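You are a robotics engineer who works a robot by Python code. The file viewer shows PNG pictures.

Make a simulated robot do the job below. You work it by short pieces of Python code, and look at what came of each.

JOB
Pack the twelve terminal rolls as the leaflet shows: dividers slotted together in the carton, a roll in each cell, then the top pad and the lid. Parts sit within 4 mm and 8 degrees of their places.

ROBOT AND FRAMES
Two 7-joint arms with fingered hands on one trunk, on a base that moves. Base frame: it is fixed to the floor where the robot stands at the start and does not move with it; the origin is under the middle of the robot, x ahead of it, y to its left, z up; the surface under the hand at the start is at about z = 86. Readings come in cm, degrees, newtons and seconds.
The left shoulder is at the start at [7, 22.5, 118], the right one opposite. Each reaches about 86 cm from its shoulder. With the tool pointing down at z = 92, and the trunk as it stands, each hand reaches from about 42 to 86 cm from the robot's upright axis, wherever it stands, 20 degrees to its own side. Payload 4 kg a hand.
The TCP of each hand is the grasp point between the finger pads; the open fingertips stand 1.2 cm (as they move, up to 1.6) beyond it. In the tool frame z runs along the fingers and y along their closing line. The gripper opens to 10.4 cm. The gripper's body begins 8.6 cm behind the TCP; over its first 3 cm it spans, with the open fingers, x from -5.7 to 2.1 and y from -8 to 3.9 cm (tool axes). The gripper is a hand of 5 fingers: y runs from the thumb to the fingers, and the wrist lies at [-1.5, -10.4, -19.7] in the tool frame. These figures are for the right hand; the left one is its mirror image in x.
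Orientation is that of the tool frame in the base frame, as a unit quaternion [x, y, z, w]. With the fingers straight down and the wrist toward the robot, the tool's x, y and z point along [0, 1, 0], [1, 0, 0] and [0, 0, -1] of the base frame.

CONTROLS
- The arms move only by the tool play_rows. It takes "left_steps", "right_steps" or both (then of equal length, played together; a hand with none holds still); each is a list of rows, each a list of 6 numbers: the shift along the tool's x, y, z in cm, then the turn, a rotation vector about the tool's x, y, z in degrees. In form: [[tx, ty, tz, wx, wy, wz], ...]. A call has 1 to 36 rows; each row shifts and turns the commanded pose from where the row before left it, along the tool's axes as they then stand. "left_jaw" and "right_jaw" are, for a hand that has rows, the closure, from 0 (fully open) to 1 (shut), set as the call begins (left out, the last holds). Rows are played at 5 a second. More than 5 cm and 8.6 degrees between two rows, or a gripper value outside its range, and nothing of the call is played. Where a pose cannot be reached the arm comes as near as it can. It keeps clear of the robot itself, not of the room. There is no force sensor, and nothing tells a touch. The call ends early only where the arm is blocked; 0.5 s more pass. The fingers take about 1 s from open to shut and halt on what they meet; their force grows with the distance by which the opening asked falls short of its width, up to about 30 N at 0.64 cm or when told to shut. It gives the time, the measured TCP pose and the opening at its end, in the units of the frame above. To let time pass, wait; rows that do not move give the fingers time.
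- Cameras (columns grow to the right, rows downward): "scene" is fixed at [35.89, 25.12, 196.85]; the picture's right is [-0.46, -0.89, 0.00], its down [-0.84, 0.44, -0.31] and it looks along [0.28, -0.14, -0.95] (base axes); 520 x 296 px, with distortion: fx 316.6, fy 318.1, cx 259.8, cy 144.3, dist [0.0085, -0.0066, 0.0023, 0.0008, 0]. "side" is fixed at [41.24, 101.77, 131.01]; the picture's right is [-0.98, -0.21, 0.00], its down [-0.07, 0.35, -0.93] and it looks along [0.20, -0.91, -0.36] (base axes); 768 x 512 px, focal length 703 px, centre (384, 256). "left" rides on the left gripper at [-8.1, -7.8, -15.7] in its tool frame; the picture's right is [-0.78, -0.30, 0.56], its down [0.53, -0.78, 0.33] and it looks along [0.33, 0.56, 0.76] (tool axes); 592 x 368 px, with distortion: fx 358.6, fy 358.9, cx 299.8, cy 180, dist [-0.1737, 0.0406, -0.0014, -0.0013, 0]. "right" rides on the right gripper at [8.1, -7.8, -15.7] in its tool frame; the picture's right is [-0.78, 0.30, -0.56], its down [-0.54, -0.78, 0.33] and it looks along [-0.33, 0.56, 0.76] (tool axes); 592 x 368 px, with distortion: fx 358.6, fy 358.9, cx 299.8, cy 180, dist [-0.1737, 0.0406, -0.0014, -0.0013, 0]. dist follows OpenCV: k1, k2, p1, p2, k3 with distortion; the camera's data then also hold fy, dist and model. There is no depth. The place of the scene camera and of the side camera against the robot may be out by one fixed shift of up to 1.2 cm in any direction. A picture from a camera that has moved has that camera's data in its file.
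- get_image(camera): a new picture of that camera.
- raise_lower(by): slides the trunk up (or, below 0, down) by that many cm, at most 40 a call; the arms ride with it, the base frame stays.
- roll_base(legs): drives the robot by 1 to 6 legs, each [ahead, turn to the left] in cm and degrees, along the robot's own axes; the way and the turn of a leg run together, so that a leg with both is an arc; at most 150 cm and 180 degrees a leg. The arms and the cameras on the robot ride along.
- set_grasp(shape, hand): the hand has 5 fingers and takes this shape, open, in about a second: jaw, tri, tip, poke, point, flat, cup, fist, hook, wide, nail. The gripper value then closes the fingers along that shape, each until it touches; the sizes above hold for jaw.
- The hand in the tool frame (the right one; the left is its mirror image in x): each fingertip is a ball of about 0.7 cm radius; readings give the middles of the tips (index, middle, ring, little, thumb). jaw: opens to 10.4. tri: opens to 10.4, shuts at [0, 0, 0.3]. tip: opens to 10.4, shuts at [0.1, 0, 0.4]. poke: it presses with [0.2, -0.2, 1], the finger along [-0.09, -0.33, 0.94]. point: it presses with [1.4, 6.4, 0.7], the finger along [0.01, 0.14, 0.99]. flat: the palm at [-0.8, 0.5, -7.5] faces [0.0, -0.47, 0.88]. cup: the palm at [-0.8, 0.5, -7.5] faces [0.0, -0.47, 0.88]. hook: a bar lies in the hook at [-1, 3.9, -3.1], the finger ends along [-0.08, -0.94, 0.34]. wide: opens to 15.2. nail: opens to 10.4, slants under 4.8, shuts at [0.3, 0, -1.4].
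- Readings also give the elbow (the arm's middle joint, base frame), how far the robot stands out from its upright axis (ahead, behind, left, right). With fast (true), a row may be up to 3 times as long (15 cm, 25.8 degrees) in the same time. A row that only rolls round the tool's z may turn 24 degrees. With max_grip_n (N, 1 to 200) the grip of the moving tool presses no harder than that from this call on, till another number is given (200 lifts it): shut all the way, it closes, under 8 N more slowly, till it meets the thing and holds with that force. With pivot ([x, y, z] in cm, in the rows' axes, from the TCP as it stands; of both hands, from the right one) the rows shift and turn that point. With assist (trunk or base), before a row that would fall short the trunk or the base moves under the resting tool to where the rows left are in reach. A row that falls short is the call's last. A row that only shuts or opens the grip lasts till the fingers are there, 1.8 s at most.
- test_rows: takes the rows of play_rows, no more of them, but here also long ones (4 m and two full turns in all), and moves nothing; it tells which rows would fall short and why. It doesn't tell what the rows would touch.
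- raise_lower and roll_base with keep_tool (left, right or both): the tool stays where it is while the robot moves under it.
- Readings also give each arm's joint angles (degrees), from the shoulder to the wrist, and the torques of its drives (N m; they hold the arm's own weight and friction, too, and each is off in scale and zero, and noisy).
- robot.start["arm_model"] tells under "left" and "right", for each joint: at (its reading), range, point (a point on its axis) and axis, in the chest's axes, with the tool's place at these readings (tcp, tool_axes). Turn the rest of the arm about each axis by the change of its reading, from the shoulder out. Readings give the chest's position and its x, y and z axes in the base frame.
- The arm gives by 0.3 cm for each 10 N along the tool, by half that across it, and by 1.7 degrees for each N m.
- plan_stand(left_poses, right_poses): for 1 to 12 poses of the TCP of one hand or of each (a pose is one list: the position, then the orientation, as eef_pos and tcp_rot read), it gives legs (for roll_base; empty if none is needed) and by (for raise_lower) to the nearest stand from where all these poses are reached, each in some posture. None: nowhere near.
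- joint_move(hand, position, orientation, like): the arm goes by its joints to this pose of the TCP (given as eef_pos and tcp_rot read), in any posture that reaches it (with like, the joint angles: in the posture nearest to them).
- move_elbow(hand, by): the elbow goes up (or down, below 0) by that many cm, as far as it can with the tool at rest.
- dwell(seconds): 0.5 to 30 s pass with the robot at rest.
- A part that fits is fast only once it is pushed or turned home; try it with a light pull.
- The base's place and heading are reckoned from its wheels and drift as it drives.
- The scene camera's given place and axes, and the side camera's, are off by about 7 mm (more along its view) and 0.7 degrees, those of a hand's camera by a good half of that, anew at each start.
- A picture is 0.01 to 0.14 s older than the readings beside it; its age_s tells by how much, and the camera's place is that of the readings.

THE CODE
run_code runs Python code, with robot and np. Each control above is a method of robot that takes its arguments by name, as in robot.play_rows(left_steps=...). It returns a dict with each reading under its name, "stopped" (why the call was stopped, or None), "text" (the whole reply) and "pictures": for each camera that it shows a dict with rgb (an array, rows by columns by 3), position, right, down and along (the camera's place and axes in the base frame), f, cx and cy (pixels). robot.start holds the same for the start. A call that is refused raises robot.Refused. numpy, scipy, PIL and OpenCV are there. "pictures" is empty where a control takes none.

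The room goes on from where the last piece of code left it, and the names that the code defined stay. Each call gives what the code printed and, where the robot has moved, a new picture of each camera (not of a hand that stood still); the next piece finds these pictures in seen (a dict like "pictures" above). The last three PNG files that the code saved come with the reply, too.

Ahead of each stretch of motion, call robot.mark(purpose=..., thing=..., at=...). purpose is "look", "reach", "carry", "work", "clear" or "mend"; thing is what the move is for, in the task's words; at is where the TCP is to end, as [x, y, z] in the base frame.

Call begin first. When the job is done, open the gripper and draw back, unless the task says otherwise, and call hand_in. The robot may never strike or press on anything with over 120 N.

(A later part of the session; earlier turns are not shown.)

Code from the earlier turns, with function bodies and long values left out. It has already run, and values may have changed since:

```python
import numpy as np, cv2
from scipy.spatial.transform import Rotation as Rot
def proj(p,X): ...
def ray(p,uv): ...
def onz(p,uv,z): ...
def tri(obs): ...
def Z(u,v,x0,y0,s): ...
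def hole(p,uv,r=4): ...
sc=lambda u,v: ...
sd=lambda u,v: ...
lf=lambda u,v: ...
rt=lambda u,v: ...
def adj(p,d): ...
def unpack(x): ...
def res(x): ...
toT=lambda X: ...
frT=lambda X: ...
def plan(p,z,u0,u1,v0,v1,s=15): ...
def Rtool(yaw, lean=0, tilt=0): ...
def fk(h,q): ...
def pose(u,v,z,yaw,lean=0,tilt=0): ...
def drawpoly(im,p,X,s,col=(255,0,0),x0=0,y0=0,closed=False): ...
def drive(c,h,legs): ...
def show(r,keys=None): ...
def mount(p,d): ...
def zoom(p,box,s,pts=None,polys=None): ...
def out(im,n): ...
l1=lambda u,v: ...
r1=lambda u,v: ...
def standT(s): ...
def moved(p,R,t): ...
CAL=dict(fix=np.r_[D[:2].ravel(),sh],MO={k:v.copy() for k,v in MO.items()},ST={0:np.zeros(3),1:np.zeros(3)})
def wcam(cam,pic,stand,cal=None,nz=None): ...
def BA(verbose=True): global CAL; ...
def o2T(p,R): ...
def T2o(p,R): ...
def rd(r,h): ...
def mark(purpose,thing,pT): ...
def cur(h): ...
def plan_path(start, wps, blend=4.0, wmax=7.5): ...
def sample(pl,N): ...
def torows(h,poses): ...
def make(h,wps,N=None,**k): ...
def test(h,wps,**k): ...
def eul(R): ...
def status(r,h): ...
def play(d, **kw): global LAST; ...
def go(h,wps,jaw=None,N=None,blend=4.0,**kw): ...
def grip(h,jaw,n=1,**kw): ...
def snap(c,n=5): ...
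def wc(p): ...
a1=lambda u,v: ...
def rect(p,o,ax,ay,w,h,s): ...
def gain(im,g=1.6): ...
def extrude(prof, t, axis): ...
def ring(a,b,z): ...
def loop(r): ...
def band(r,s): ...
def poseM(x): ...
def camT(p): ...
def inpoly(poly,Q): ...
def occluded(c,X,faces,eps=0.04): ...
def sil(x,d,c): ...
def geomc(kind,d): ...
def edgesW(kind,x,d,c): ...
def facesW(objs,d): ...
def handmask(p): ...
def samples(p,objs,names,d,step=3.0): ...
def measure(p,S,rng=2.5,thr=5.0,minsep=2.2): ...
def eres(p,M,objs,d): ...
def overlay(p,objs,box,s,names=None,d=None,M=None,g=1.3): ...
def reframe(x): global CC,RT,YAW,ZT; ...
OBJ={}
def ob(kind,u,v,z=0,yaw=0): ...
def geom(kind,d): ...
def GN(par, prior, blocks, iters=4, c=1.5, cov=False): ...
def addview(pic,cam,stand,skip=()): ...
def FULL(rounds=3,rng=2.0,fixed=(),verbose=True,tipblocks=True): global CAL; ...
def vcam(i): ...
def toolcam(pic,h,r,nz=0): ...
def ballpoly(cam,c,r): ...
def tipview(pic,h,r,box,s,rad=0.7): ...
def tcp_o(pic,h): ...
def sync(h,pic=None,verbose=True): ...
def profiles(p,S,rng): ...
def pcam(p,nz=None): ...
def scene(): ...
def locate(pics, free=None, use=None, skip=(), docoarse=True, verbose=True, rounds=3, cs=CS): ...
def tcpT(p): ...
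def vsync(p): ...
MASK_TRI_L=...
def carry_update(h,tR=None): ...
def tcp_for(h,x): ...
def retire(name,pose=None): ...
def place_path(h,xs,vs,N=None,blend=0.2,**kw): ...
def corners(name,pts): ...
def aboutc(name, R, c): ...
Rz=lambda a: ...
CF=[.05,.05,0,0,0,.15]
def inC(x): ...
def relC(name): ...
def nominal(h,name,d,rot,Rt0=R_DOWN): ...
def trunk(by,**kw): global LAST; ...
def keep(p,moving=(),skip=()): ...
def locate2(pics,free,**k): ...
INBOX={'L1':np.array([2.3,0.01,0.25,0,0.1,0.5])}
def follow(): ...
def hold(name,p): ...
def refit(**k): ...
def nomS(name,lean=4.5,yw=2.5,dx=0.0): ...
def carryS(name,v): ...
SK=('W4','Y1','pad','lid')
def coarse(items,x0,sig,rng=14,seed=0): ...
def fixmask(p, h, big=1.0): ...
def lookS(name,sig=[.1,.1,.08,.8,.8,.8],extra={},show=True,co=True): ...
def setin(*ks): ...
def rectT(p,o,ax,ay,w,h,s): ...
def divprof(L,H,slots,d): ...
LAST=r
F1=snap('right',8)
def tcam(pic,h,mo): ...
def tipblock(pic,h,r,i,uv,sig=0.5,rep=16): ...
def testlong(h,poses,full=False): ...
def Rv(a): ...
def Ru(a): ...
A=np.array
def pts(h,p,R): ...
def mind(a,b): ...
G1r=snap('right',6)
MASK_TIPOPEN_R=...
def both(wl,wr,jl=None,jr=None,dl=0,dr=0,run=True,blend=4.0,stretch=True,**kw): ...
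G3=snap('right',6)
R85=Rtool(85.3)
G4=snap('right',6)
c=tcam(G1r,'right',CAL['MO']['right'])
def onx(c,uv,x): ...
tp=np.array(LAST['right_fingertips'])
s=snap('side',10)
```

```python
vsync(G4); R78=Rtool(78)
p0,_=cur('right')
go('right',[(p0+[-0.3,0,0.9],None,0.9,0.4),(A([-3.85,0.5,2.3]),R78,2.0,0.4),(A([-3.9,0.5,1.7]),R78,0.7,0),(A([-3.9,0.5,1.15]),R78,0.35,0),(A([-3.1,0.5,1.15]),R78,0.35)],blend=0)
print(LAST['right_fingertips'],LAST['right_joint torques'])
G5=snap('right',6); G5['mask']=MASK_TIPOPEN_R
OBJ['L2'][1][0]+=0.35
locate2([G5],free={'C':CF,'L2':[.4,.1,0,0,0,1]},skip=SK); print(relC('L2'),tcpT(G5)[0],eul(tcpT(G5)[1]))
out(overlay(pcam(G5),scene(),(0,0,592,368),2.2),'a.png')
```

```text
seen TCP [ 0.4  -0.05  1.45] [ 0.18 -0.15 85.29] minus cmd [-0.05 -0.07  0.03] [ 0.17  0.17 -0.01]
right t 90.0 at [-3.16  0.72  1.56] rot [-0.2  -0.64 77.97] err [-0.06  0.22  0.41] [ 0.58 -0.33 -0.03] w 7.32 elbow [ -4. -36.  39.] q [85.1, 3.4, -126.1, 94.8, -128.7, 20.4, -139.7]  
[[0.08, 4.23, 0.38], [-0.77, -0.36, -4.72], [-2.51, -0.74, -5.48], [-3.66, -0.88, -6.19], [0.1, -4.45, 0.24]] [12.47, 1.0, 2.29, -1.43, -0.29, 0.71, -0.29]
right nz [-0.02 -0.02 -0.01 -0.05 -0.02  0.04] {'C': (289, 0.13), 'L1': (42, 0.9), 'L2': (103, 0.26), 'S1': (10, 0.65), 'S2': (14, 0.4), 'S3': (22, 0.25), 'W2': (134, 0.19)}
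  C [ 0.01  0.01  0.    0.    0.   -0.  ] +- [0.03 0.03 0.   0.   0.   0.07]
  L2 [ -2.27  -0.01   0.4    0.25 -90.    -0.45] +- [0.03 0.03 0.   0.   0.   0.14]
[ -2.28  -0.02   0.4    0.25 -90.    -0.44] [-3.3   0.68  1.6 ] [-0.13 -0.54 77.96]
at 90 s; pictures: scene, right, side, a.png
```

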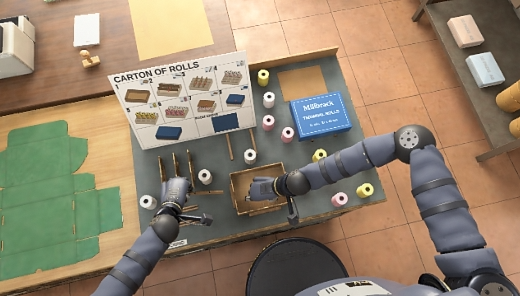

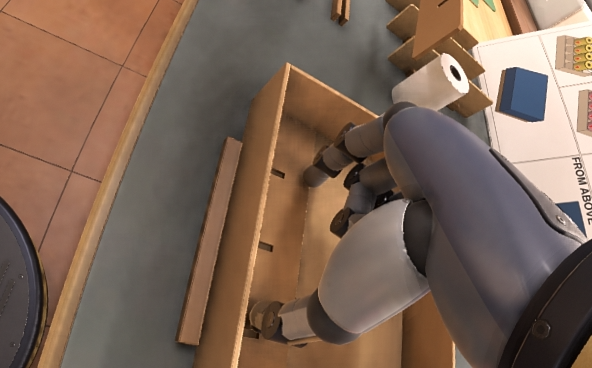

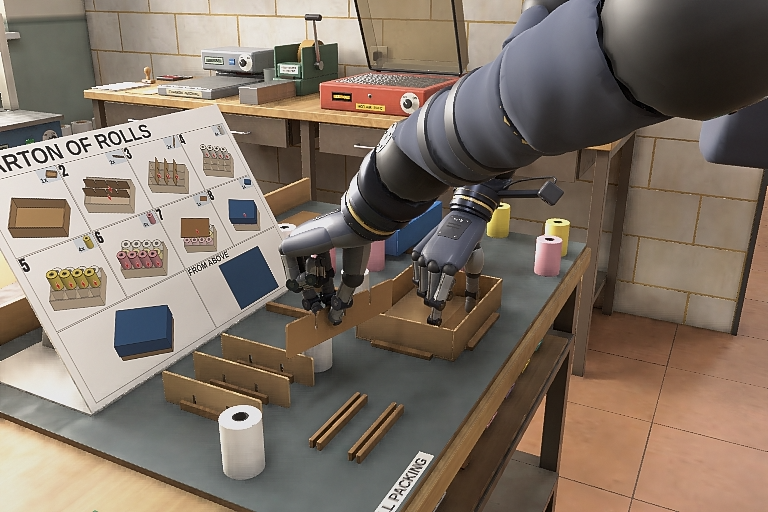

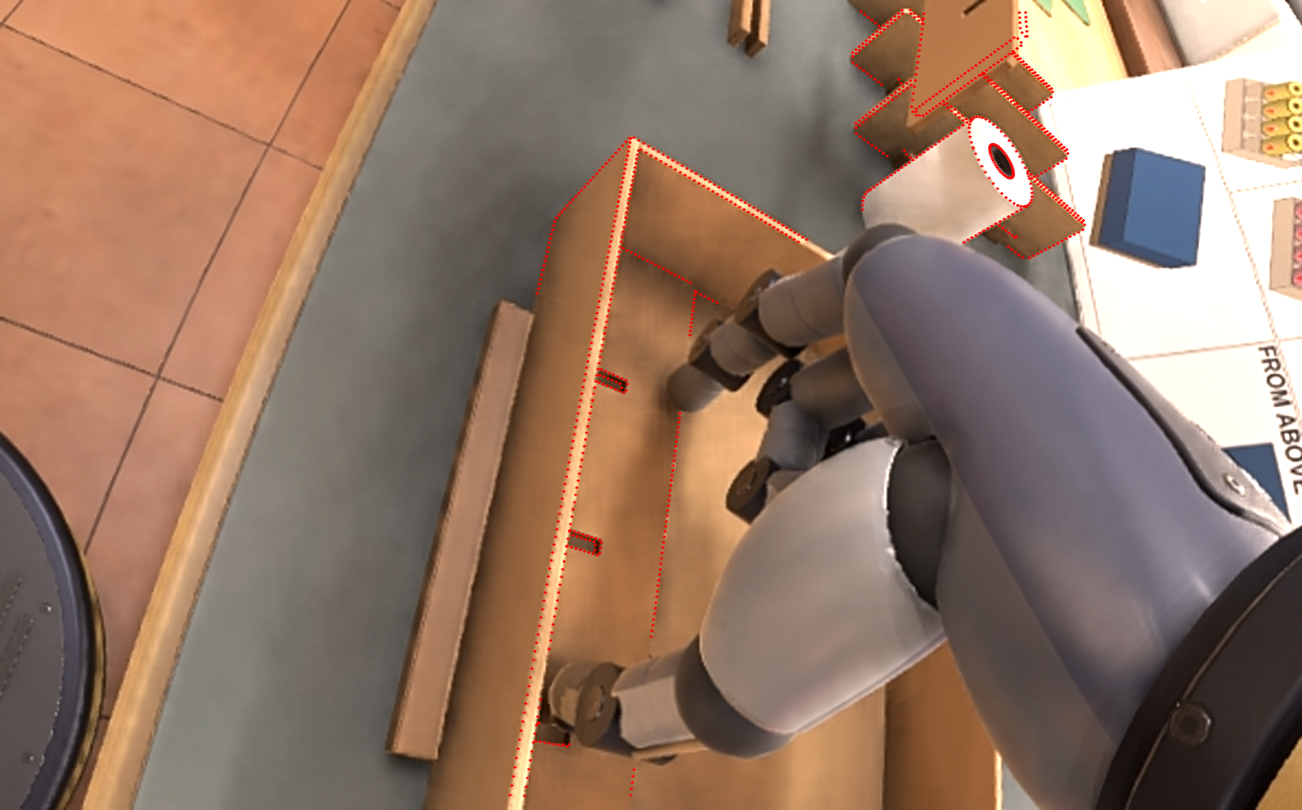

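```python
def chain(h,r):
    m=robot.start['arm_model'][h]; q=np.array(r[h+'_joint angles']); R=np.eye(3); t=np.zeros(3); ax=[];pt=[]
    for i in range(7):
        a=R@np.array(m['axis'][i]); p=R@np.array(m['point'][i])+t; ax.append(a); pt.append(p)
        Ri=Rot.from_rotvec(a*np.radians(q[i]-m['at'][i])).as_matrix(); R=Ri@R; t=Ri@(t-p)+p
    tcp=R@np.array(m['tcp'])+t; Rt=R@np.array(m['tool_axes']).T
    return np.array(ax),np.array(pt),tcp,Rt
def jac(h,r,off=(0,0,1.0)):
    ax,pt,tcp,Rt=chain(h,r); c=tcp+Rt@np.array(off); return np.cross(ax,(c-pt)/100),ax,Rt,pt,tcp
for g in (F1,G1r,G3,G4,G5): print(g['r']['right_joint angles'],g['r']['right_joint torques'])
# gravity model: link masses at rough places
def grav(h,r):
    ax,pt,tcp,Rt=chain(h,r); g=np.array([0,0,-9.81]); cols=[]
    for c,last in [((pt[1]+pt[3])/2,3),((pt[3]+pt[5])/2,5),(pt[5],5),(pt[5]+(tcp-pt[5])*0.45,7),(tcp+Rt@[8.1 if h=='right' else -8.1,-7.8,-15.7],7)]:
        cols.append([-(np.cross(ax[i],(c-pt[i])/100)@g) if i<last else 0 for i in range(7)])
    return np.array(cols).T
from scipy.optimize import nnls
free=[robot.start,F1['r'],G1r['r'],G3['r'],G4['r']]
Am=np.vstack([grav('right',r) for r in free]); b=np.concatenate([r['right_joint torques'] for r in free]); w=np.tile([1,1,1,1,4,4,4],len(free))
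ms,_=nnls(Am*w[:,None],b*w); print('masses',ms,'res',(b-Am@ms).reshape(-1,7).round(2))
resid=(b-Am@ms).reshape(-1,7)
d=np.array(G5['r']['right_joint torques'])-grav('right',G5['r'])@ms-resid.mean(0); J,ax,Rt,_,_=jac('right',G5['r'])
w=1/np.maximum(resid.std(0),0.05); F=np.linalg.lstsq(J*w[:,None],d*w,rcond=None)[0]; print(d,'force by the hand (chest axes)',F,'res',d-J@F)
G5l=snap('left',6); G5l['mask']=MASK_TRI_L; locate2([G5l],free={'L1':[.15,.15,.2,2,1.5,1.5]},skip=SK); hold('L1',G5l); print(LAST['left_fingertips'])
out(overlay(pcam(G5l),scene(),(200,60,592,368),3.2),'a.png')
```

```text
[73.7, 2.2, -101.3, 104.9, -144.6, 92.8, -75.2] [12.71, -0.81, 6.21, 1.8, -0.8, 0.13, -0.12]
[95.0, 42.7, -119.8, 124.1, -125.7, 33.0, -142.9] [12.23, -0.28, 6.09, 0.85, -0.28, -0.51, -0.01]
[85.9, 5.4, -123.9, 95.4, -109.6, 20.2, -164.4] [14.47, 0.71, 6.45, 0.84, -0.2, -0.55, -0.02]
[98.1, -9.9, -146.5, 85.7, -127.7, -5.2, -127.2] [14.9, 2.08, 4.35, -1.64, -0.09, -0.32, -0.11]
[85.1, 3.4, -126.1, 94.8, -128.7, 20.4, -139.7] [12.47, 1.0, 2.29, -1.43, -0.29, 0.71, -0.29]
masses [4.9  0.   0.56 1.4  0.  ] res [[-0.03  0.62 -0.07  0.17 -0.16  0.04 -0.14]
 [-0.37  0.92 -0.21  0.03 -0.16  0.03 -0.17]
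 [-0.   -0.    0.13 -0.24 -0.15  0.06 -0.07]
 [ 0.29  1.06  0.2   0.21 -0.22  0.09 -0.08]
 [ 0.09  1.1   0.15 -0.04 -0.19  0.13 -0.17]]
[-1.6   0.71 -3.87 -2.09 -0.04  1.19 -0.22] force by the hand (chest axes) [ 2.72 -0.37 -9.72] res [ 0.39 -0.68 -0.26 -0.29  0.12 -0.06 -0.02]
left nz [ 0.09 -0.   -0.06 -0.01 -0.09  0.06] {'C': (300, 0.09), 'L1': (281, 0.09), 'S1': (7, 0.12), 'S2': (6, 0.06), 'S3': (92, 0.3), 'W1': (89, 0.2), 'W2': (114, 0.3), 'W3': (38, 0.13)}
  L1 [  1.91  21.08   7.56   3.04   0.06 -10.07] +- [0.02 0.01 0.04 0.28 0.15 0.17]
in hand [-2.1  -0.47  3.25] [2.76 5.72 0.34]
[[-0.88, 0.47, 0.5], [0.82, 0.51, 0.4], [2.59, -0.43, -6.56], [3.66, -0.69, -7.02], [0.01, -0.89, 0.43]]
at 90 s; pictures: a.png
```

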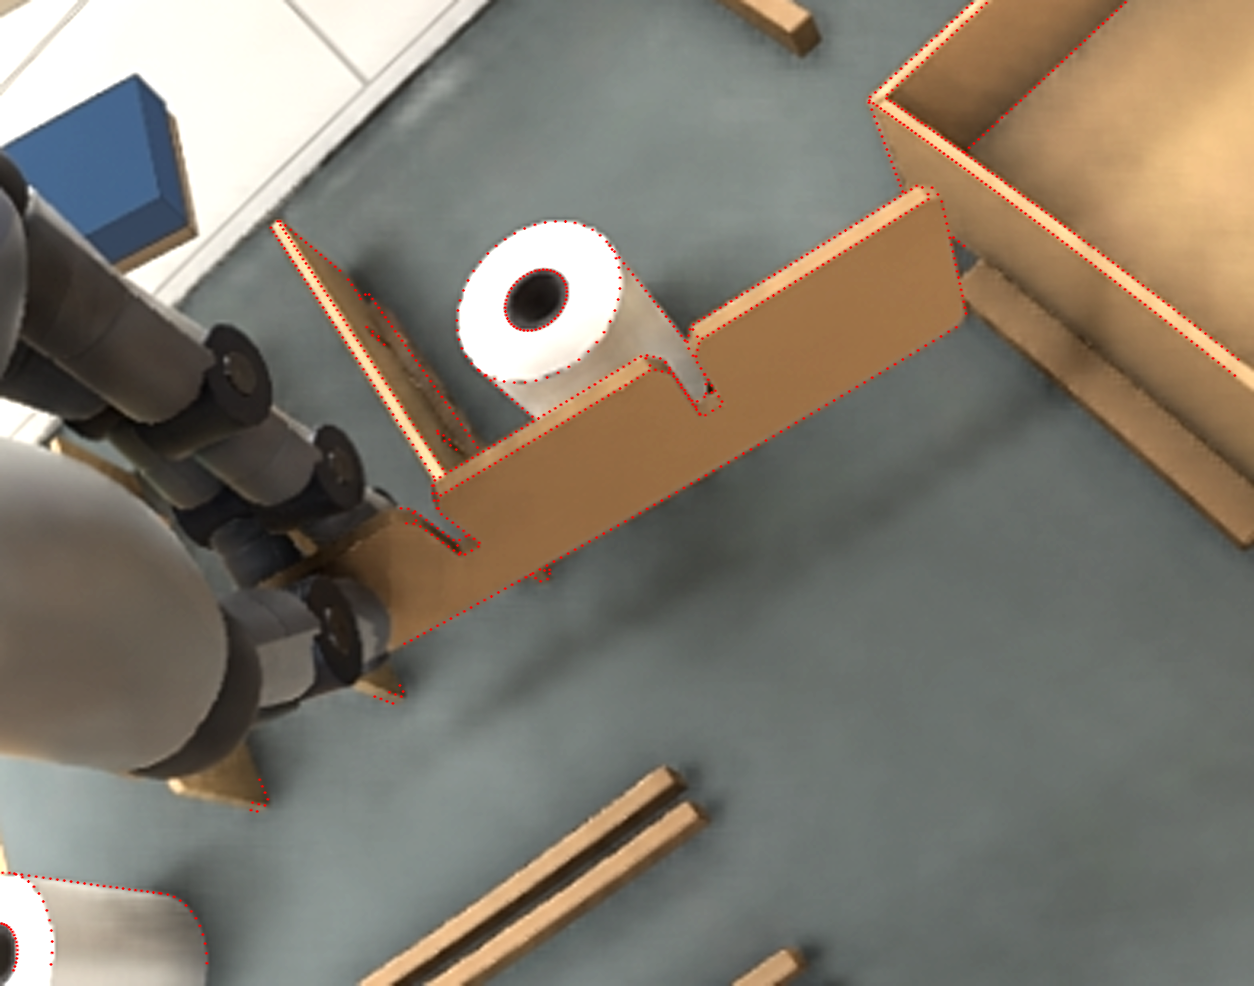

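```python
vsync(G5l)
p0=tcpT(G5)[0]; pc,_=cur('right')
RF=Rv(35)@Rtool(0); print(RF.round(2))
tipF=A([-1.0,10.6,-1.9])
pf=A([-3.3,0,7.0])-RF@tipF; print('flat hover',pf)
xs=[A([2.3,22.6,3.0,0,0,0]),A([2.3,22.8,0.7,0,0,0]),A([2.3,22.8,0.0,0,0,0])]
wl=[tcp_for('left',x)+(v,b) for x,v,b in zip(xs,[2,1.2,0.4],[1,0.2,0])]
wr=[(A([-3.3,0.65,2.4]),R78,0.8,0.3),(A([-3.3,0.3,7.5]),Rtool(74),2.5,1.5),(pf,RF,3)]
a,b=both(wl,wr,run=False,stretch=False)
for (p,R),(q,Q) in zip(a,b):
    lo=[q+Q@A(c) for c in [(0,4.3,1.05),(0,-4.4,1.05),(0,5.7,-1),(0,-5.7,-1.7)]]
    print(p.round(1),q.round(1),[x.round(1).tolist() for x in lo[:2]])
```

```text
seen TCP [ 2.46 23.1  10.85] [  0.29  -5.38 -10.57] minus cmd [-0.12 -0.06  0.08] [ 0.07 -0.08  0.01]
[[ 0.    0.82 -0.57]
 [ 1.    0.    0.  ]
 [ 0.   -0.57 -0.82]]
flat hover [-13.07   1.    11.52]
17 rows ok 8 17 [19.2, 19.2, 19.5, 17.2, 16.4, 16.0, 15.8, 15.7, 15.9, 16.1, 16.4, 16.1, 15.4, 14.7, 14.3, 14.1, 14.0]
[ 2.5 23.3 10.2] [-3.2  0.6  1.8] [[-2.3, 4.8, 0.8], [-4.1, -3.7, 0.8]]
[ 2.5 23.9  8.6] [-3.3  0.6  2.7] [[-2.4, 4.8, 1.6], [-4.2, -3.7, 1.6]]
[ 2.5 24.5  7. ] [-3.3  0.5  4.6] [[-2.3, 4.7, 3.6], [-4.3, -3.8, 3.6]]
[ 2.5 24.8  5.9] [-3.5  0.4  7.1] [[-2.4, 4.5, 6.0], [-4.7, -3.9, 6.0]]
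[ 2.5 25.   4.8] [-4.   0.4  7.7] [[-2.5, 4.4, 6.5], [-5.5, -3.8, 6.7]]
[ 2.5 25.   3.9] [-4.7  0.4  8.1] [[-2.9, 4.2, 6.7], [-6.8, -3.6, 7.4]]
[ 2.5 25.1  3.5] [-5.7  0.5  8.5] [[-3.5, 4.0, 6.8], [-8.2, -3.3, 8.0]]
[ 2.5 25.1  3.2] [-6.6  0.5  8.8] [[-4.1, 3.7, 7.0], [-9.5, -2.9, 8.7]]
[ 2.5 25.1  3.2] [-7.5  0.6  9.2] [[-4.7, 3.4, 7.1], [-10.8, -2.5, 9.3]]
[ 2.5 25.1  3.2] [-8.4  0.7  9.6] [[-5.4, 3.0, 7.3], [-12.0, -2.0, 10.0]]
[ 2.5 25.1  3.2] [-9.3  0.7 10. ] [[-6.2, 2.7, 7.4], [-13.2, -1.5, 10.6]]
[ 2.5 25.1  3.2] [-10.2   0.8  10.3] [[-7.1, 2.3, 7.6], [-14.3, -0.9, 11.2]]
[ 2.5 25.1  3.2] [-11.1   0.9  10.7] [[-7.9, 1.9, 7.7], [-15.3, -0.3, 11.9]]
[ 2.5 25.1  3.2] [-11.9   0.9  11. ] [[-8.8, 1.5, 7.9], [-16.2, 0.2, 12.4]]
[ 2.5 25.1  3.2] [-12.5   1.   11.3] [[-9.5, 1.2, 8.1], [-16.8, 0.6, 12.8]]
[ 2.5 25.1  3.2] [-12.9   1.   11.5] [[-10.0, 1.1, 8.2], [-17.1, 0.9, 13.1]]
[ 2.5 25.1  3.2] [-13.1   1.   11.5] [[-10.2, 1.0, 8.2], [-17.3, 1.0, 13.2]]
at 90 s; pictures: scene, side
```

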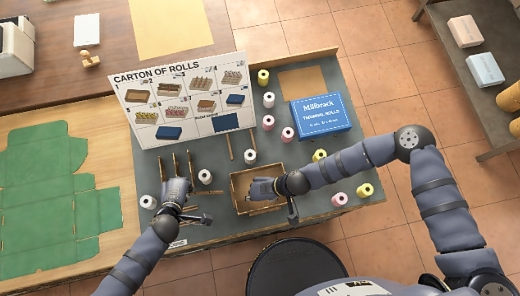

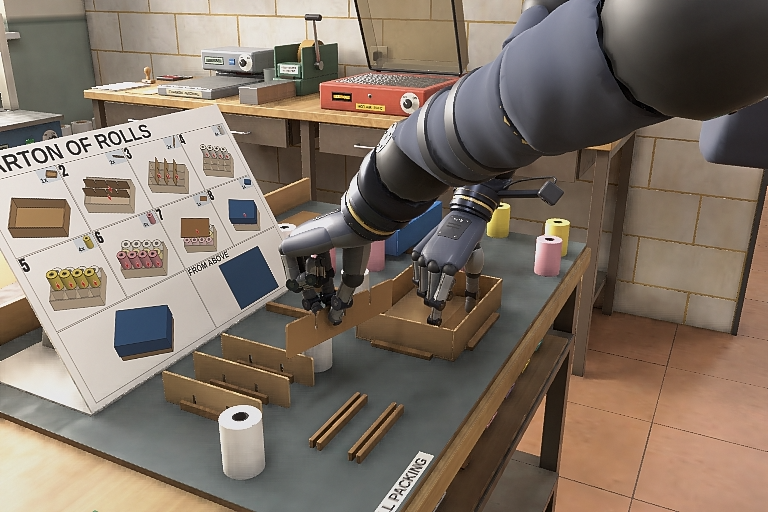

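```python
def shape(h,s):
    global LAST
    r=robot.set_grasp(shape=s,hand=h); LAST=r; status(r,h); print(r[h+'_fingertips']); return r
both(wl,wr,stretch=False); carry_update('left')
shape('right','flat')
G6=snap('right',6); G6s=snap('side',6); out(zoom(G6s,(330,130,560,380),4),'a.png')
```

```text
left t 93.8 at [ 2.45 25.22  3.17] rot [-2.61 -5.66 -0.33] err [-0.01  0.17 -0.  ] [ 0.14  0.06 -0.11] w 0.0 elbow [-28.  43.  41.] q [71.3, 82.2, -114.6, 116.0, 7.8, -32.0, 89.5]  
right t 93.8 at [-12.99   0.97  11.38] rot [ 0.05 34.6  -0.2 ] err [ 0.09 -0.03 -0.15] [ 0.04 -0.4  -0.22] w 7.35 elbow [ -5. -32.  34.] q [73.4, -2.5, -94.2, 101.9, -109.3, 90.6, -76.8]  
right t 94.7 at [-12.93   0.99  11.44] rot [ 0.15 34.53 -0.16] err [ 0.14 -0.01 -0.09] [ 0.12 -0.47 -0.25] w 9.61 elbow [ -5. -32.  34.] q [73.6, -2.5, -94.1, 101.9, -109.2, 90.6, -76.8]  
[[1.07, 9.21, -1.93], [-1.13, 9.97, -1.26], [-3.27, 9.34, -1.86], [-5.63, 6.46, -2.69], [4.66, 5.36, -4.63]]
at 95 s; pictures: scene, right, left, side, a.png
```

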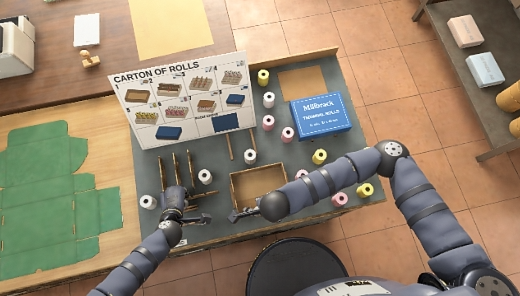

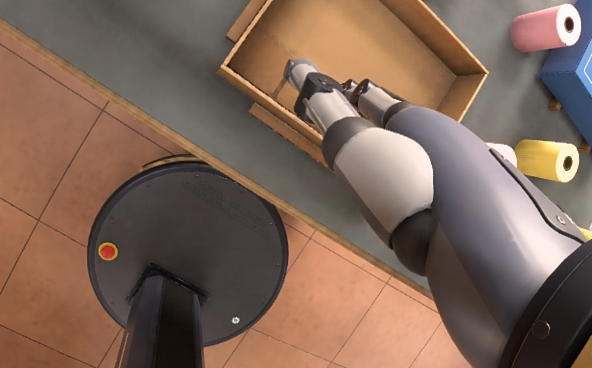

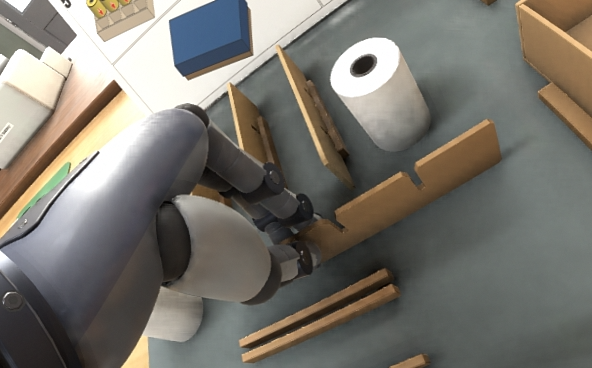

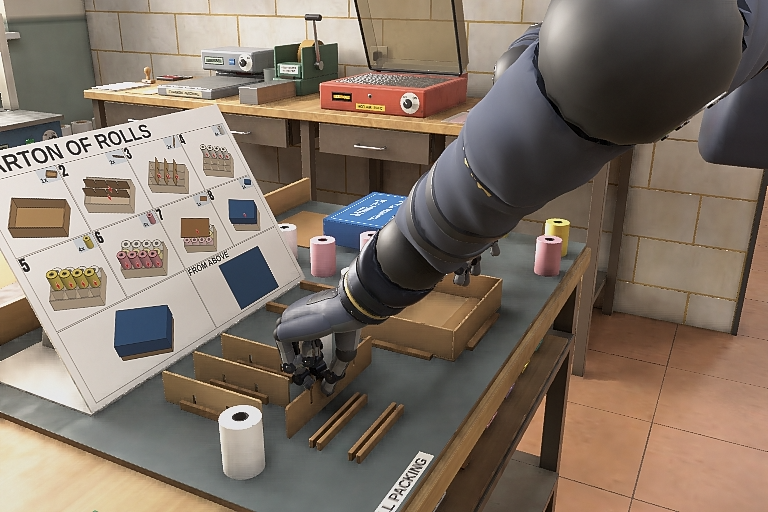

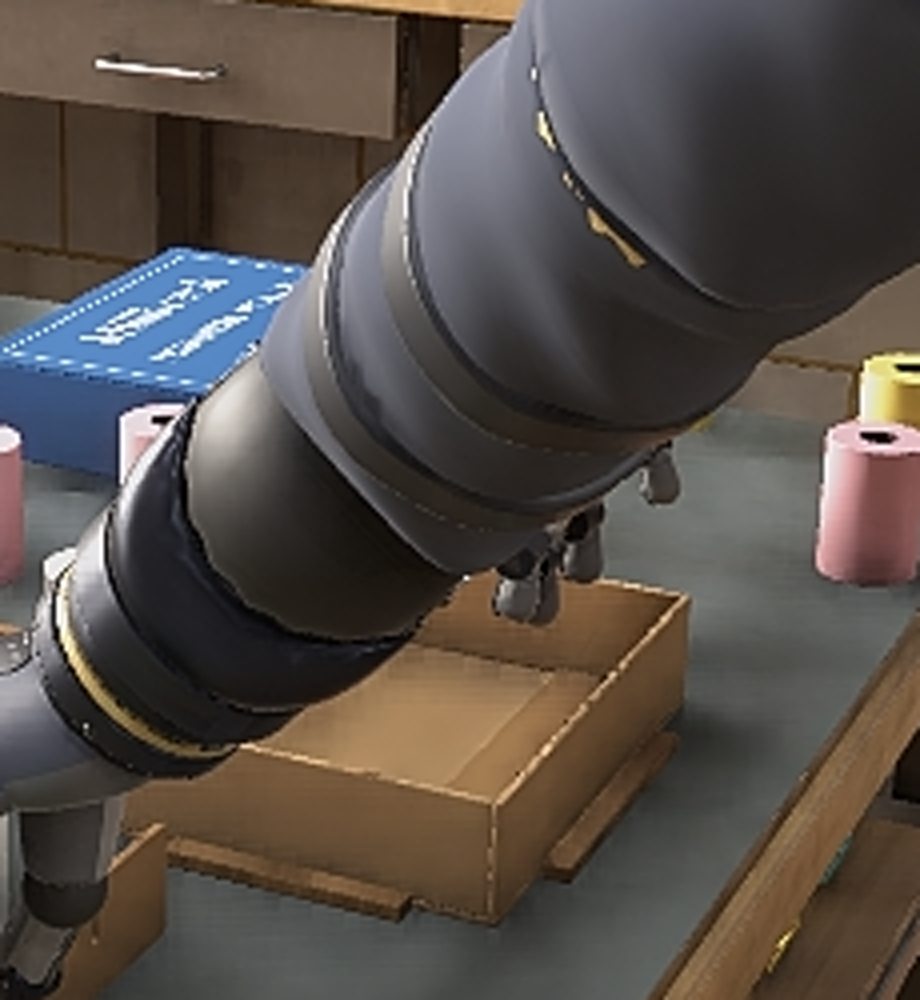

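```python
MASK_FLAT_R=[[(280,56),(315,55),(345,75),(375,76),(410,100),(480,125),(540,190),(592,235),(592,368),(440,368),(420,280),(370,240),(320,160),(292,115)]]
G6['mask']=MASK_FLAT_R; OBJ['L2']=('L',inC([-2.28,-0.02,0.4,0.25,-90,-0.44]))
locate2([G6],free={'C':CF,'L2':[.1,.1,0,0,0,1]},skip=SK); vsync(G6); print(relC('L2'))
tipF=A(LAST['right_fingertips'][1]); RF=Rz(12)@Rv(22)@Rtool(0)
T=lambda u,v,z:A([u,v,z])-RF@tipF
for c in LAST['right_fingertips']: print((T(-3,0,1.22)+RF@A(c)).round(2))
mark('mend','long divider',T(1.1,0,0.9))
go('right',[(T(-3.0,0,4.0),RF,2,1.0),(T(-3.0,0,1.7),RF,1.2,0),(T(-3.0,0,0.9),RF,0.4,0),(T(-2.0,0,0.9),RF,0.4)],blend=0)
print(LAST['right_fingertips'],LAST['right_joint torques'])
G7=snap('right',6); G7['mask']=MASK_FLAT_R; OBJ['L2'][1][0]+=0.45
locate2([G7],free={'C':CF,'L2':[.5,.1,0,0,0,1]},skip=SK); t,R=tcpT(G7); print(relC('L2'),t+R@A(LAST['right_fingertips'][1]))
out(overlay(pcam(G7),scene(),(130,0,560,260),3),'a.png')
```

```text
right nz [-0.07 -0.   -0.07  0.01  0.    0.04] {'C': (310, 0.09), 'L2': (24, 0.21), 'P2': (147, 0.17), 'P3': (16, 0.14), 'Y2': (126, 0.12), 'Y4': (1, 0.12)}
  C [-0.    0.04  0.    0.    0.    0.04] +- [0.02 0.02 0.   0.   0.   0.07]
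  L2 [ -2.3    0.07   0.4    0.25 -90.    -0.56] +- [0.06 0.03 0.   0.   0.   0.68]
seen TCP [-13.1    1.05  11.45] [ 0.26 34.49  0.  ] minus cmd [-0.03  0.05 -0.07] [ 0.21 -0.51 -0.15]
[ -2.3    0.04   0.4    0.22 -90.    -0.58]
[-3.9   2.06  2.13]
[-3.    0.    1.22]
[-2.91 -2.17  2.01]
[-4.72 -4.97  3.86]
[-7.15  5.04  6.07]
right t 97.5 at [-11.66  -0.86   3.39] rot [-0.09 22.27 12.1 ] err [ 0.08  0.05 -0.08] [-0.14  0.24  0.14] w 9.61 elbow [ -6. -33.  31.] q [68.6, -0.3, -105.1, 104.0, -129.3, 83.2, -83.3]  
[[1.14, 9.57, -2.5], [-1.16, 10.66, -2.03], [-3.34, 9.71, -2.39], [-5.39, 7.63, -3.7], [3.98, 5.64, -4.73]] [12.11, -1.91, 6.14, 2.33, -0.43, 0.03, -0.08]
right nz [-0.14  0.09 -0.09 -0.   -0.04  0.02] {'C': (316, 0.09), 'L2': (29, 0.18), 'W3': (13, 0.17), 'P1': (63, 0.22), 'P2': (77, 0.2), 'Y2': (12, 0.09)}
  C [ 0.01  0.04  0.    0.    0.   -0.04] +- [0.03 0.02 0.   0.   0.   0.07]
  L2 [ -2.36   0.06   0.4    0.25 -90.    -0.91] +- [0.09 0.03 0.   0.   0.   0.7 ]
[ -2.37   0.03   0.4    0.28 -90.    -0.88] [-1.18  0.3   1.21]
at 98 s; pictures: scene, right, side, a.png
```

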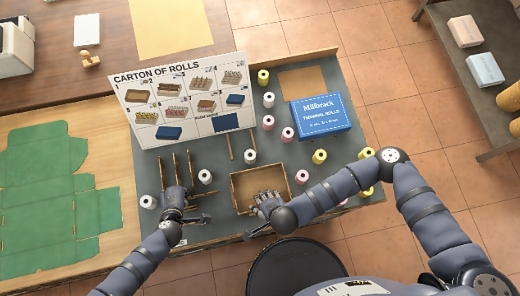

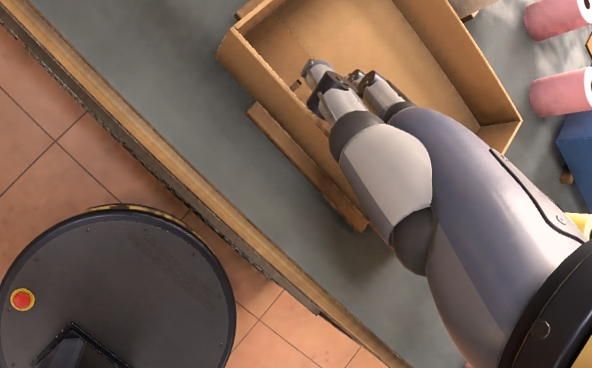

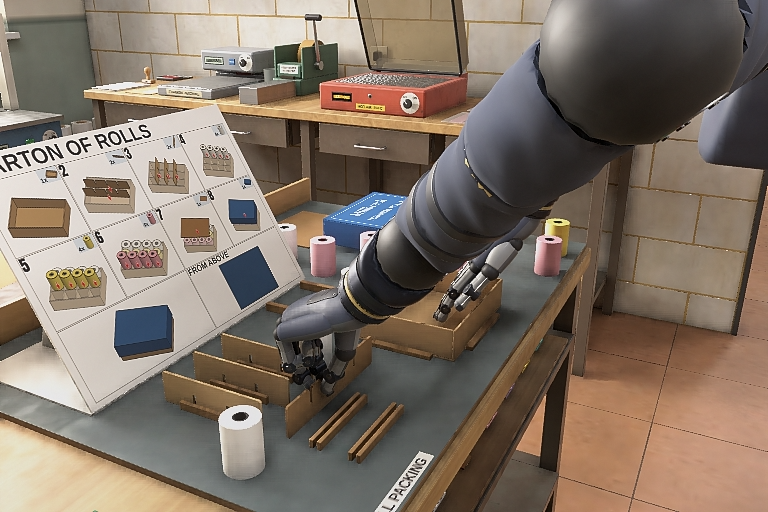

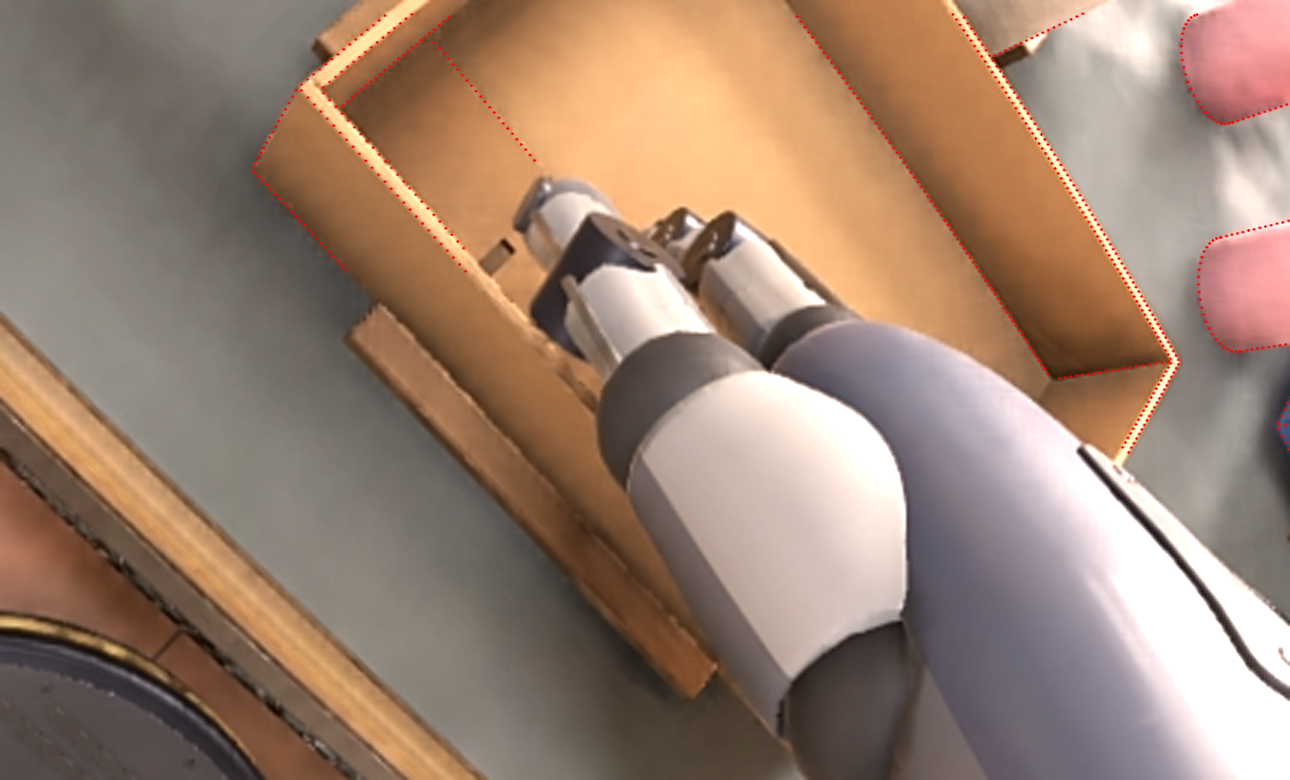

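```python
vsync(G7)
tipF=A(LAST['right_fingertips'][1]); t,R=cur('right'); c0=t+R@tipF; RF=Rz(9)@Rv(27)@Rtool(0)
for c in LAST['right_fingertips']: print((T(-3.1,0,1.22)+RF@A(c)).round(2))
go('right',[(T(-2.3,0.1,2.1),RF,1.0,0.3),(T(-3.1,0,1.9),RF,0.8,0.2),(T(-3.1,0,0.85),RF,0.4,0),(T(-2.1,0,0.85),RF,0.4)],blend=0)
print(LAST['right_fingertips'],LAST['right_joint torques'])
G8=snap('right',6); G8['mask']=MASK_FLAT_R; OBJ['L2'][1][0]=-1.85
locate2([G8],free={'C':CF,'L2':[.5,.1,0,0,0,1]},skip=SK); t,R=tcpT(G8); print(relC('L2'),t+R@A(LAST['right_fingertips'][1]))
out(overlay(pcam(G8),scene(),(130,0,560,260),3),'a.png')
```

```text
seen TCP [-11.81  -0.8    3.39] [-0.02 22.38 12.13] minus cmd [-0.07  0.11 -0.07] [-0.1   0.37  0.13]
[-4.21  2.15  2.13]
[-3.1   0.    1.22]
[-3.43 -2.26  1.97]
[-4.36 -4.48  4.08]
[-7.11  4.57  5.9 ]
right t 99.8 at [-12.46  -0.59   3.98] rot [-0.08 26.26  9.  ] err [ 0.11 -0.1   0.1 ] [ 0.05 -0.74  0.04] w 9.61 elbow [ -7. -33.  30.] q [67.5, -0.7, -102.5, 102.8, -125.4, 85.2, -82.7]  
[[1.14, 9.57, -2.5], [-1.11, 10.5, -1.94], [-3.34, 9.71, -2.39], [-5.39, 7.63, -3.7], [3.98, 5.64, -4.73]] [11.73, -1.2, 5.01, 1.7, -0.39, 0.15, -0.04]
right nz [-0.    0.06  0.02 -0.03  0.01  0.02] {'C': (322, 0.08), 'L2': (47, 0.13), 'P1': (26, 0.1), 'P2': (56, 0.15), 'P3': (15, 0.13), 'Y2': (13, 0.08)}
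  C [0.05 0.03 0.   0.   0.   0.02] +- [0.02 0.02 0.   0.   0.   0.07]
  L2 [ -1.92   0.08   0.4    0.25 -90.    -0.15] +- [0.04 0.03 0.   0.   0.   0.4 ]
[ -1.98   0.05   0.4    0.23 -90.    -0.16] [-2.33  0.01  1.08]
at 100 s; pictures: scene, right, side, a.png
```

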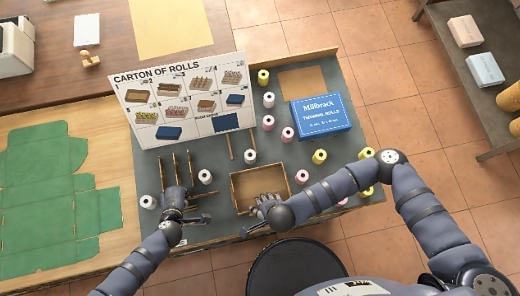

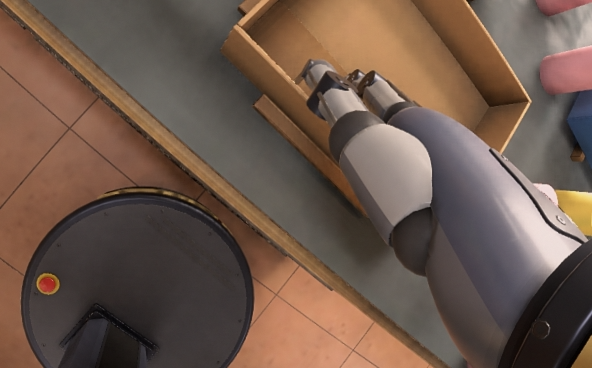

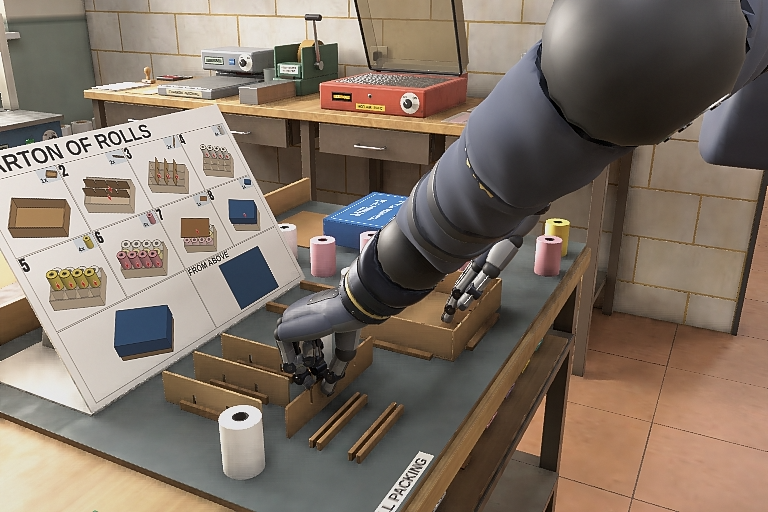

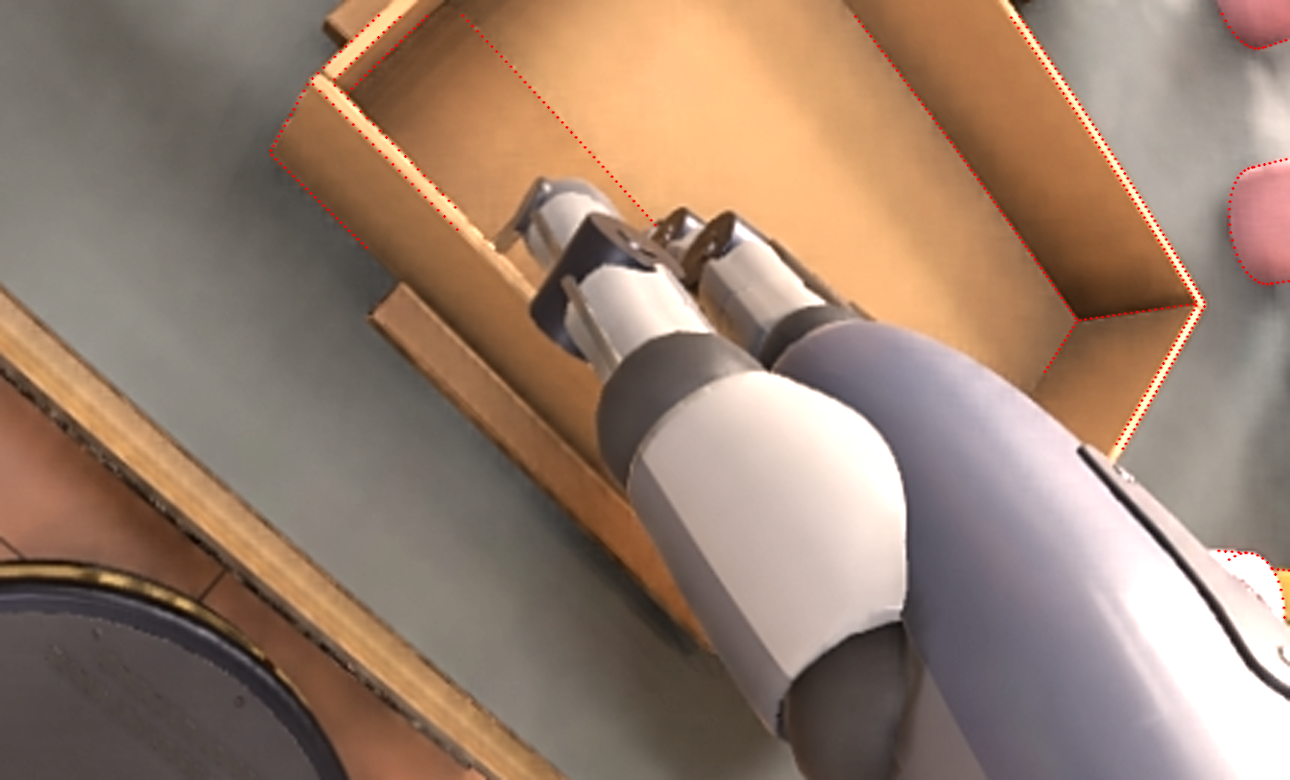

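```python
go('right',[(T(1.2,0,0.85),RF,0.7)],blend=0)
print(LAST['right_fingertips'],LAST['right_joint torques'])
G9=snap('right',6); G9['mask']=MASK_FLAT_R; OBJ['L2'][1][0]=1.2
locate2([G9],free={'C':CF,'L2':[.5,.1,0,0,0,1]},skip=SK); t,R=tcpT(G9); print(relC('L2'),t+R@A(LAST['right_fingertips'][1]))
out(overlay(pcam(G9),scene(),(130,0,560,260),3),'a.png')
```

```text
right t 102.2 at [-9.12 -0.69  3.88] rot [-0.01 26.69  9.01] err [ 0.15 -0.21 -0.  ] [ 0.04 -0.3   0.02] w 9.61 elbow [ -6. -33.  31.] q [68.8, 0.1, -101.3, 97.8, -123.2, 82.5, -88.3]  
[[1.14, 9.57, -2.5], [-1.13, 10.73, -2.14], [-3.34, 9.71, -2.39], [-5.39, 7.63, -3.7], [3.98, 5.64, -4.73]] [12.2, -1.42, 6.2, 2.0, -0.34, -0.03, -0.11]
right nz [-0.06  0.14 -0.    0.05  0.01  0.09] {'C': (609, 0.14), 'L2': (18, 0.05), 'W3': (19, 0.08), 'P1': (38, 0.08), 'P2': (69, 0.15), 'Y2': (6, 0.15)}
  C [0.06 0.04 0.   0.   0.   0.02] +- [0.03 0.02 0.   0.   0.   0.06]
  L2 [  1.2    0.1    0.4    0.25 -90.     0.2 ] +- [0.5  0.03 0.   0.   0.   0.73]
[  1.14   0.05   0.4    0.23 -90.     0.19] [ 1.37 -0.07  0.95]
at 102 s; pictures: scene, right, side, a.png
```

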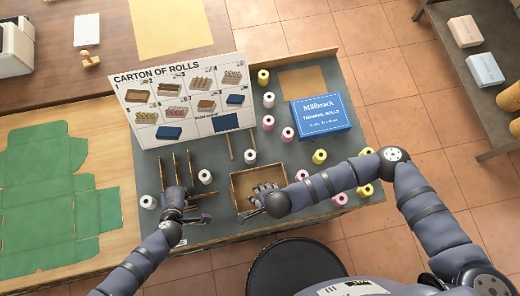

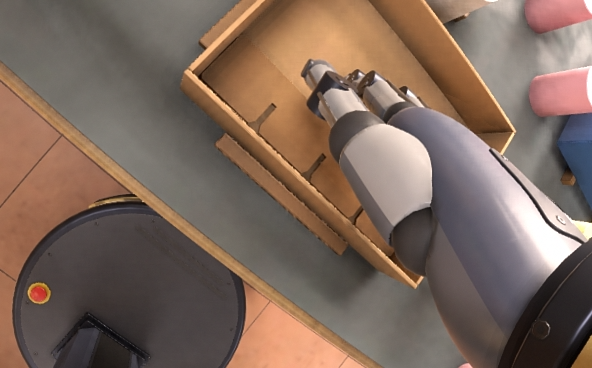

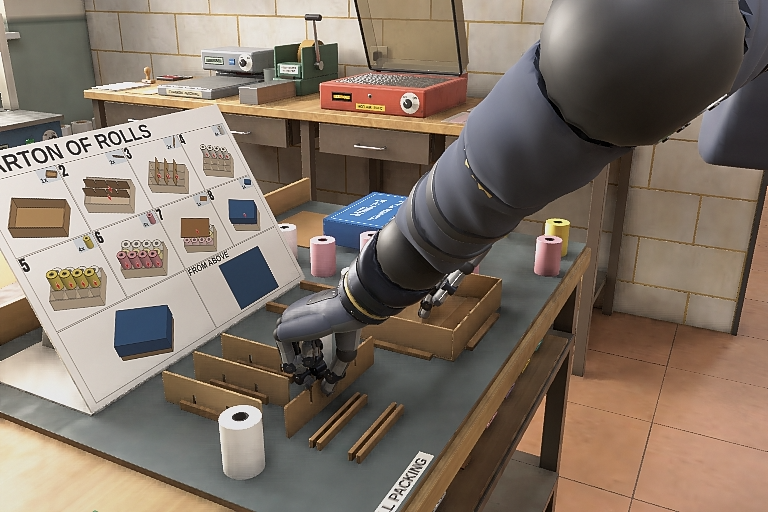

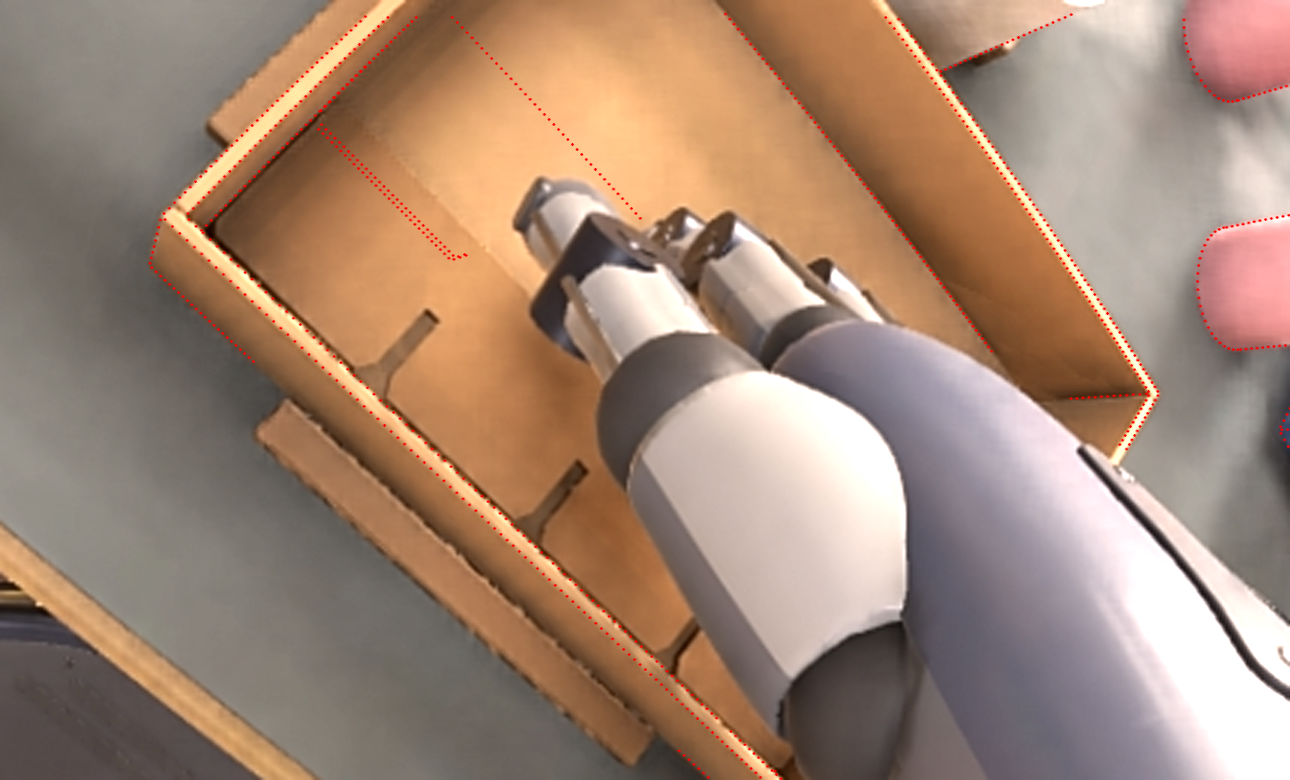

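```python
OBJ['L2']=('L',A([-1.95,0.05,0.4,0.25,-90,0])); G9.pop('nz')
locate2([G9],free={'C':CF,'L2':[.3,.1,0,0,0,1]},skip=SK); print(relC('L2')); vsync(G9)
out(overlay(pcam(G9),scene(),(170,0,450,300),4.4),'a.png')
free=[robot.start,F1['r'],G1r['r'],G3['r'],G4['r'],G6['r'],G7['r']]
Am=np.vstack([grav('right',r) for r in free]); b=np.concatenate([r['right_joint torques'] for r in free]); w=np.tile([1,1,1,1,4,4,4],len(free))
ms,_=nnls(Am*w[:,None],b*w); resid=(b-Am@ms).reshape(-1,7); print(resid.round(2))
for g in (G8,G9):
    d=np.array(g['r']['right_joint torques'])-grav('right',g['r'])@ms-resid[-1]; J,ax,Rt,_,_=jac('right',g['r'],off=(-1.1,10.8,-1.4))
    w=1/np.maximum(resid.std(0),0.05); F=np.linalg.lstsq(J*w[:,None],d*w,rcond=None)[0]; print(d,'force',F,'res',d-J@F)
q=pcam(G9); out(gain(rectT(q,A([2.0,10,0.545]),A([0,-1,0]),A([-1,0,0]),20,9.5,60),1.2),'b.png')
```

```text
right nz [-0.07  0.14 -0.    0.06  0.01  0.09] {'C': (517, 0.12), 'L2': (43, 0.14), 'W3': (19, 0.08), 'P1': (38, 0.08), 'P2': (69, 0.15), 'Y2': (6, 0.13)}
  C [0.06 0.05 0.   0.   0.   0.02] +- [0.03 0.02 0.   0.   0.   0.06]
  L2 [ -2.     0.04   0.4    0.25 -90.    -0.33] +- [0.04 0.02 0.   0.   0.   0.26]
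[ -2.05  -0.01   0.4    0.24 -90.    -0.35]
seen TCP [-9.23 -0.59  3.85] [ 0.09 26.63  8.98] minus cmd [ 0.04 -0.11 -0.03] [ 0.13 -0.36 -0.06]
[[-0.13  0.64 -0.02  0.17 -0.18  0.03 -0.13]
 [-0.5   0.91 -0.16  0.04 -0.18  0.03 -0.17]
 [-0.1   0.01  0.18 -0.22 -0.15  0.04 -0.06]
 [ 0.14  1.06  0.26  0.22 -0.22  0.06 -0.07]
 [-0.05  1.11  0.19 -0.05 -0.18  0.12 -0.16]
 [ 0.37 -0.03  0.04  0.21 -0.41  0.28 -0.06]
 [ 0.24  0.51  0.03 -0.05 -0.3   0.1  -0.1 ]]
[-0.35  0.89 -1.15 -0.69 -0.05  0.13  0.05] force [ 1.34 -0.25 -3.32] res [ 0.19 -0.1  -0.21  0.2  -0.1  -0.01  0.01]
[-0.62  0.49 -0.09 -0.18 -0.01 -0.04 -0.02] force [ 0.34  0.32 -1.04] res [-0.39  0.41  0.12 -0.   -0.02  0.02 -0.01]
at 102 s; pictures: a.png, b.png
```

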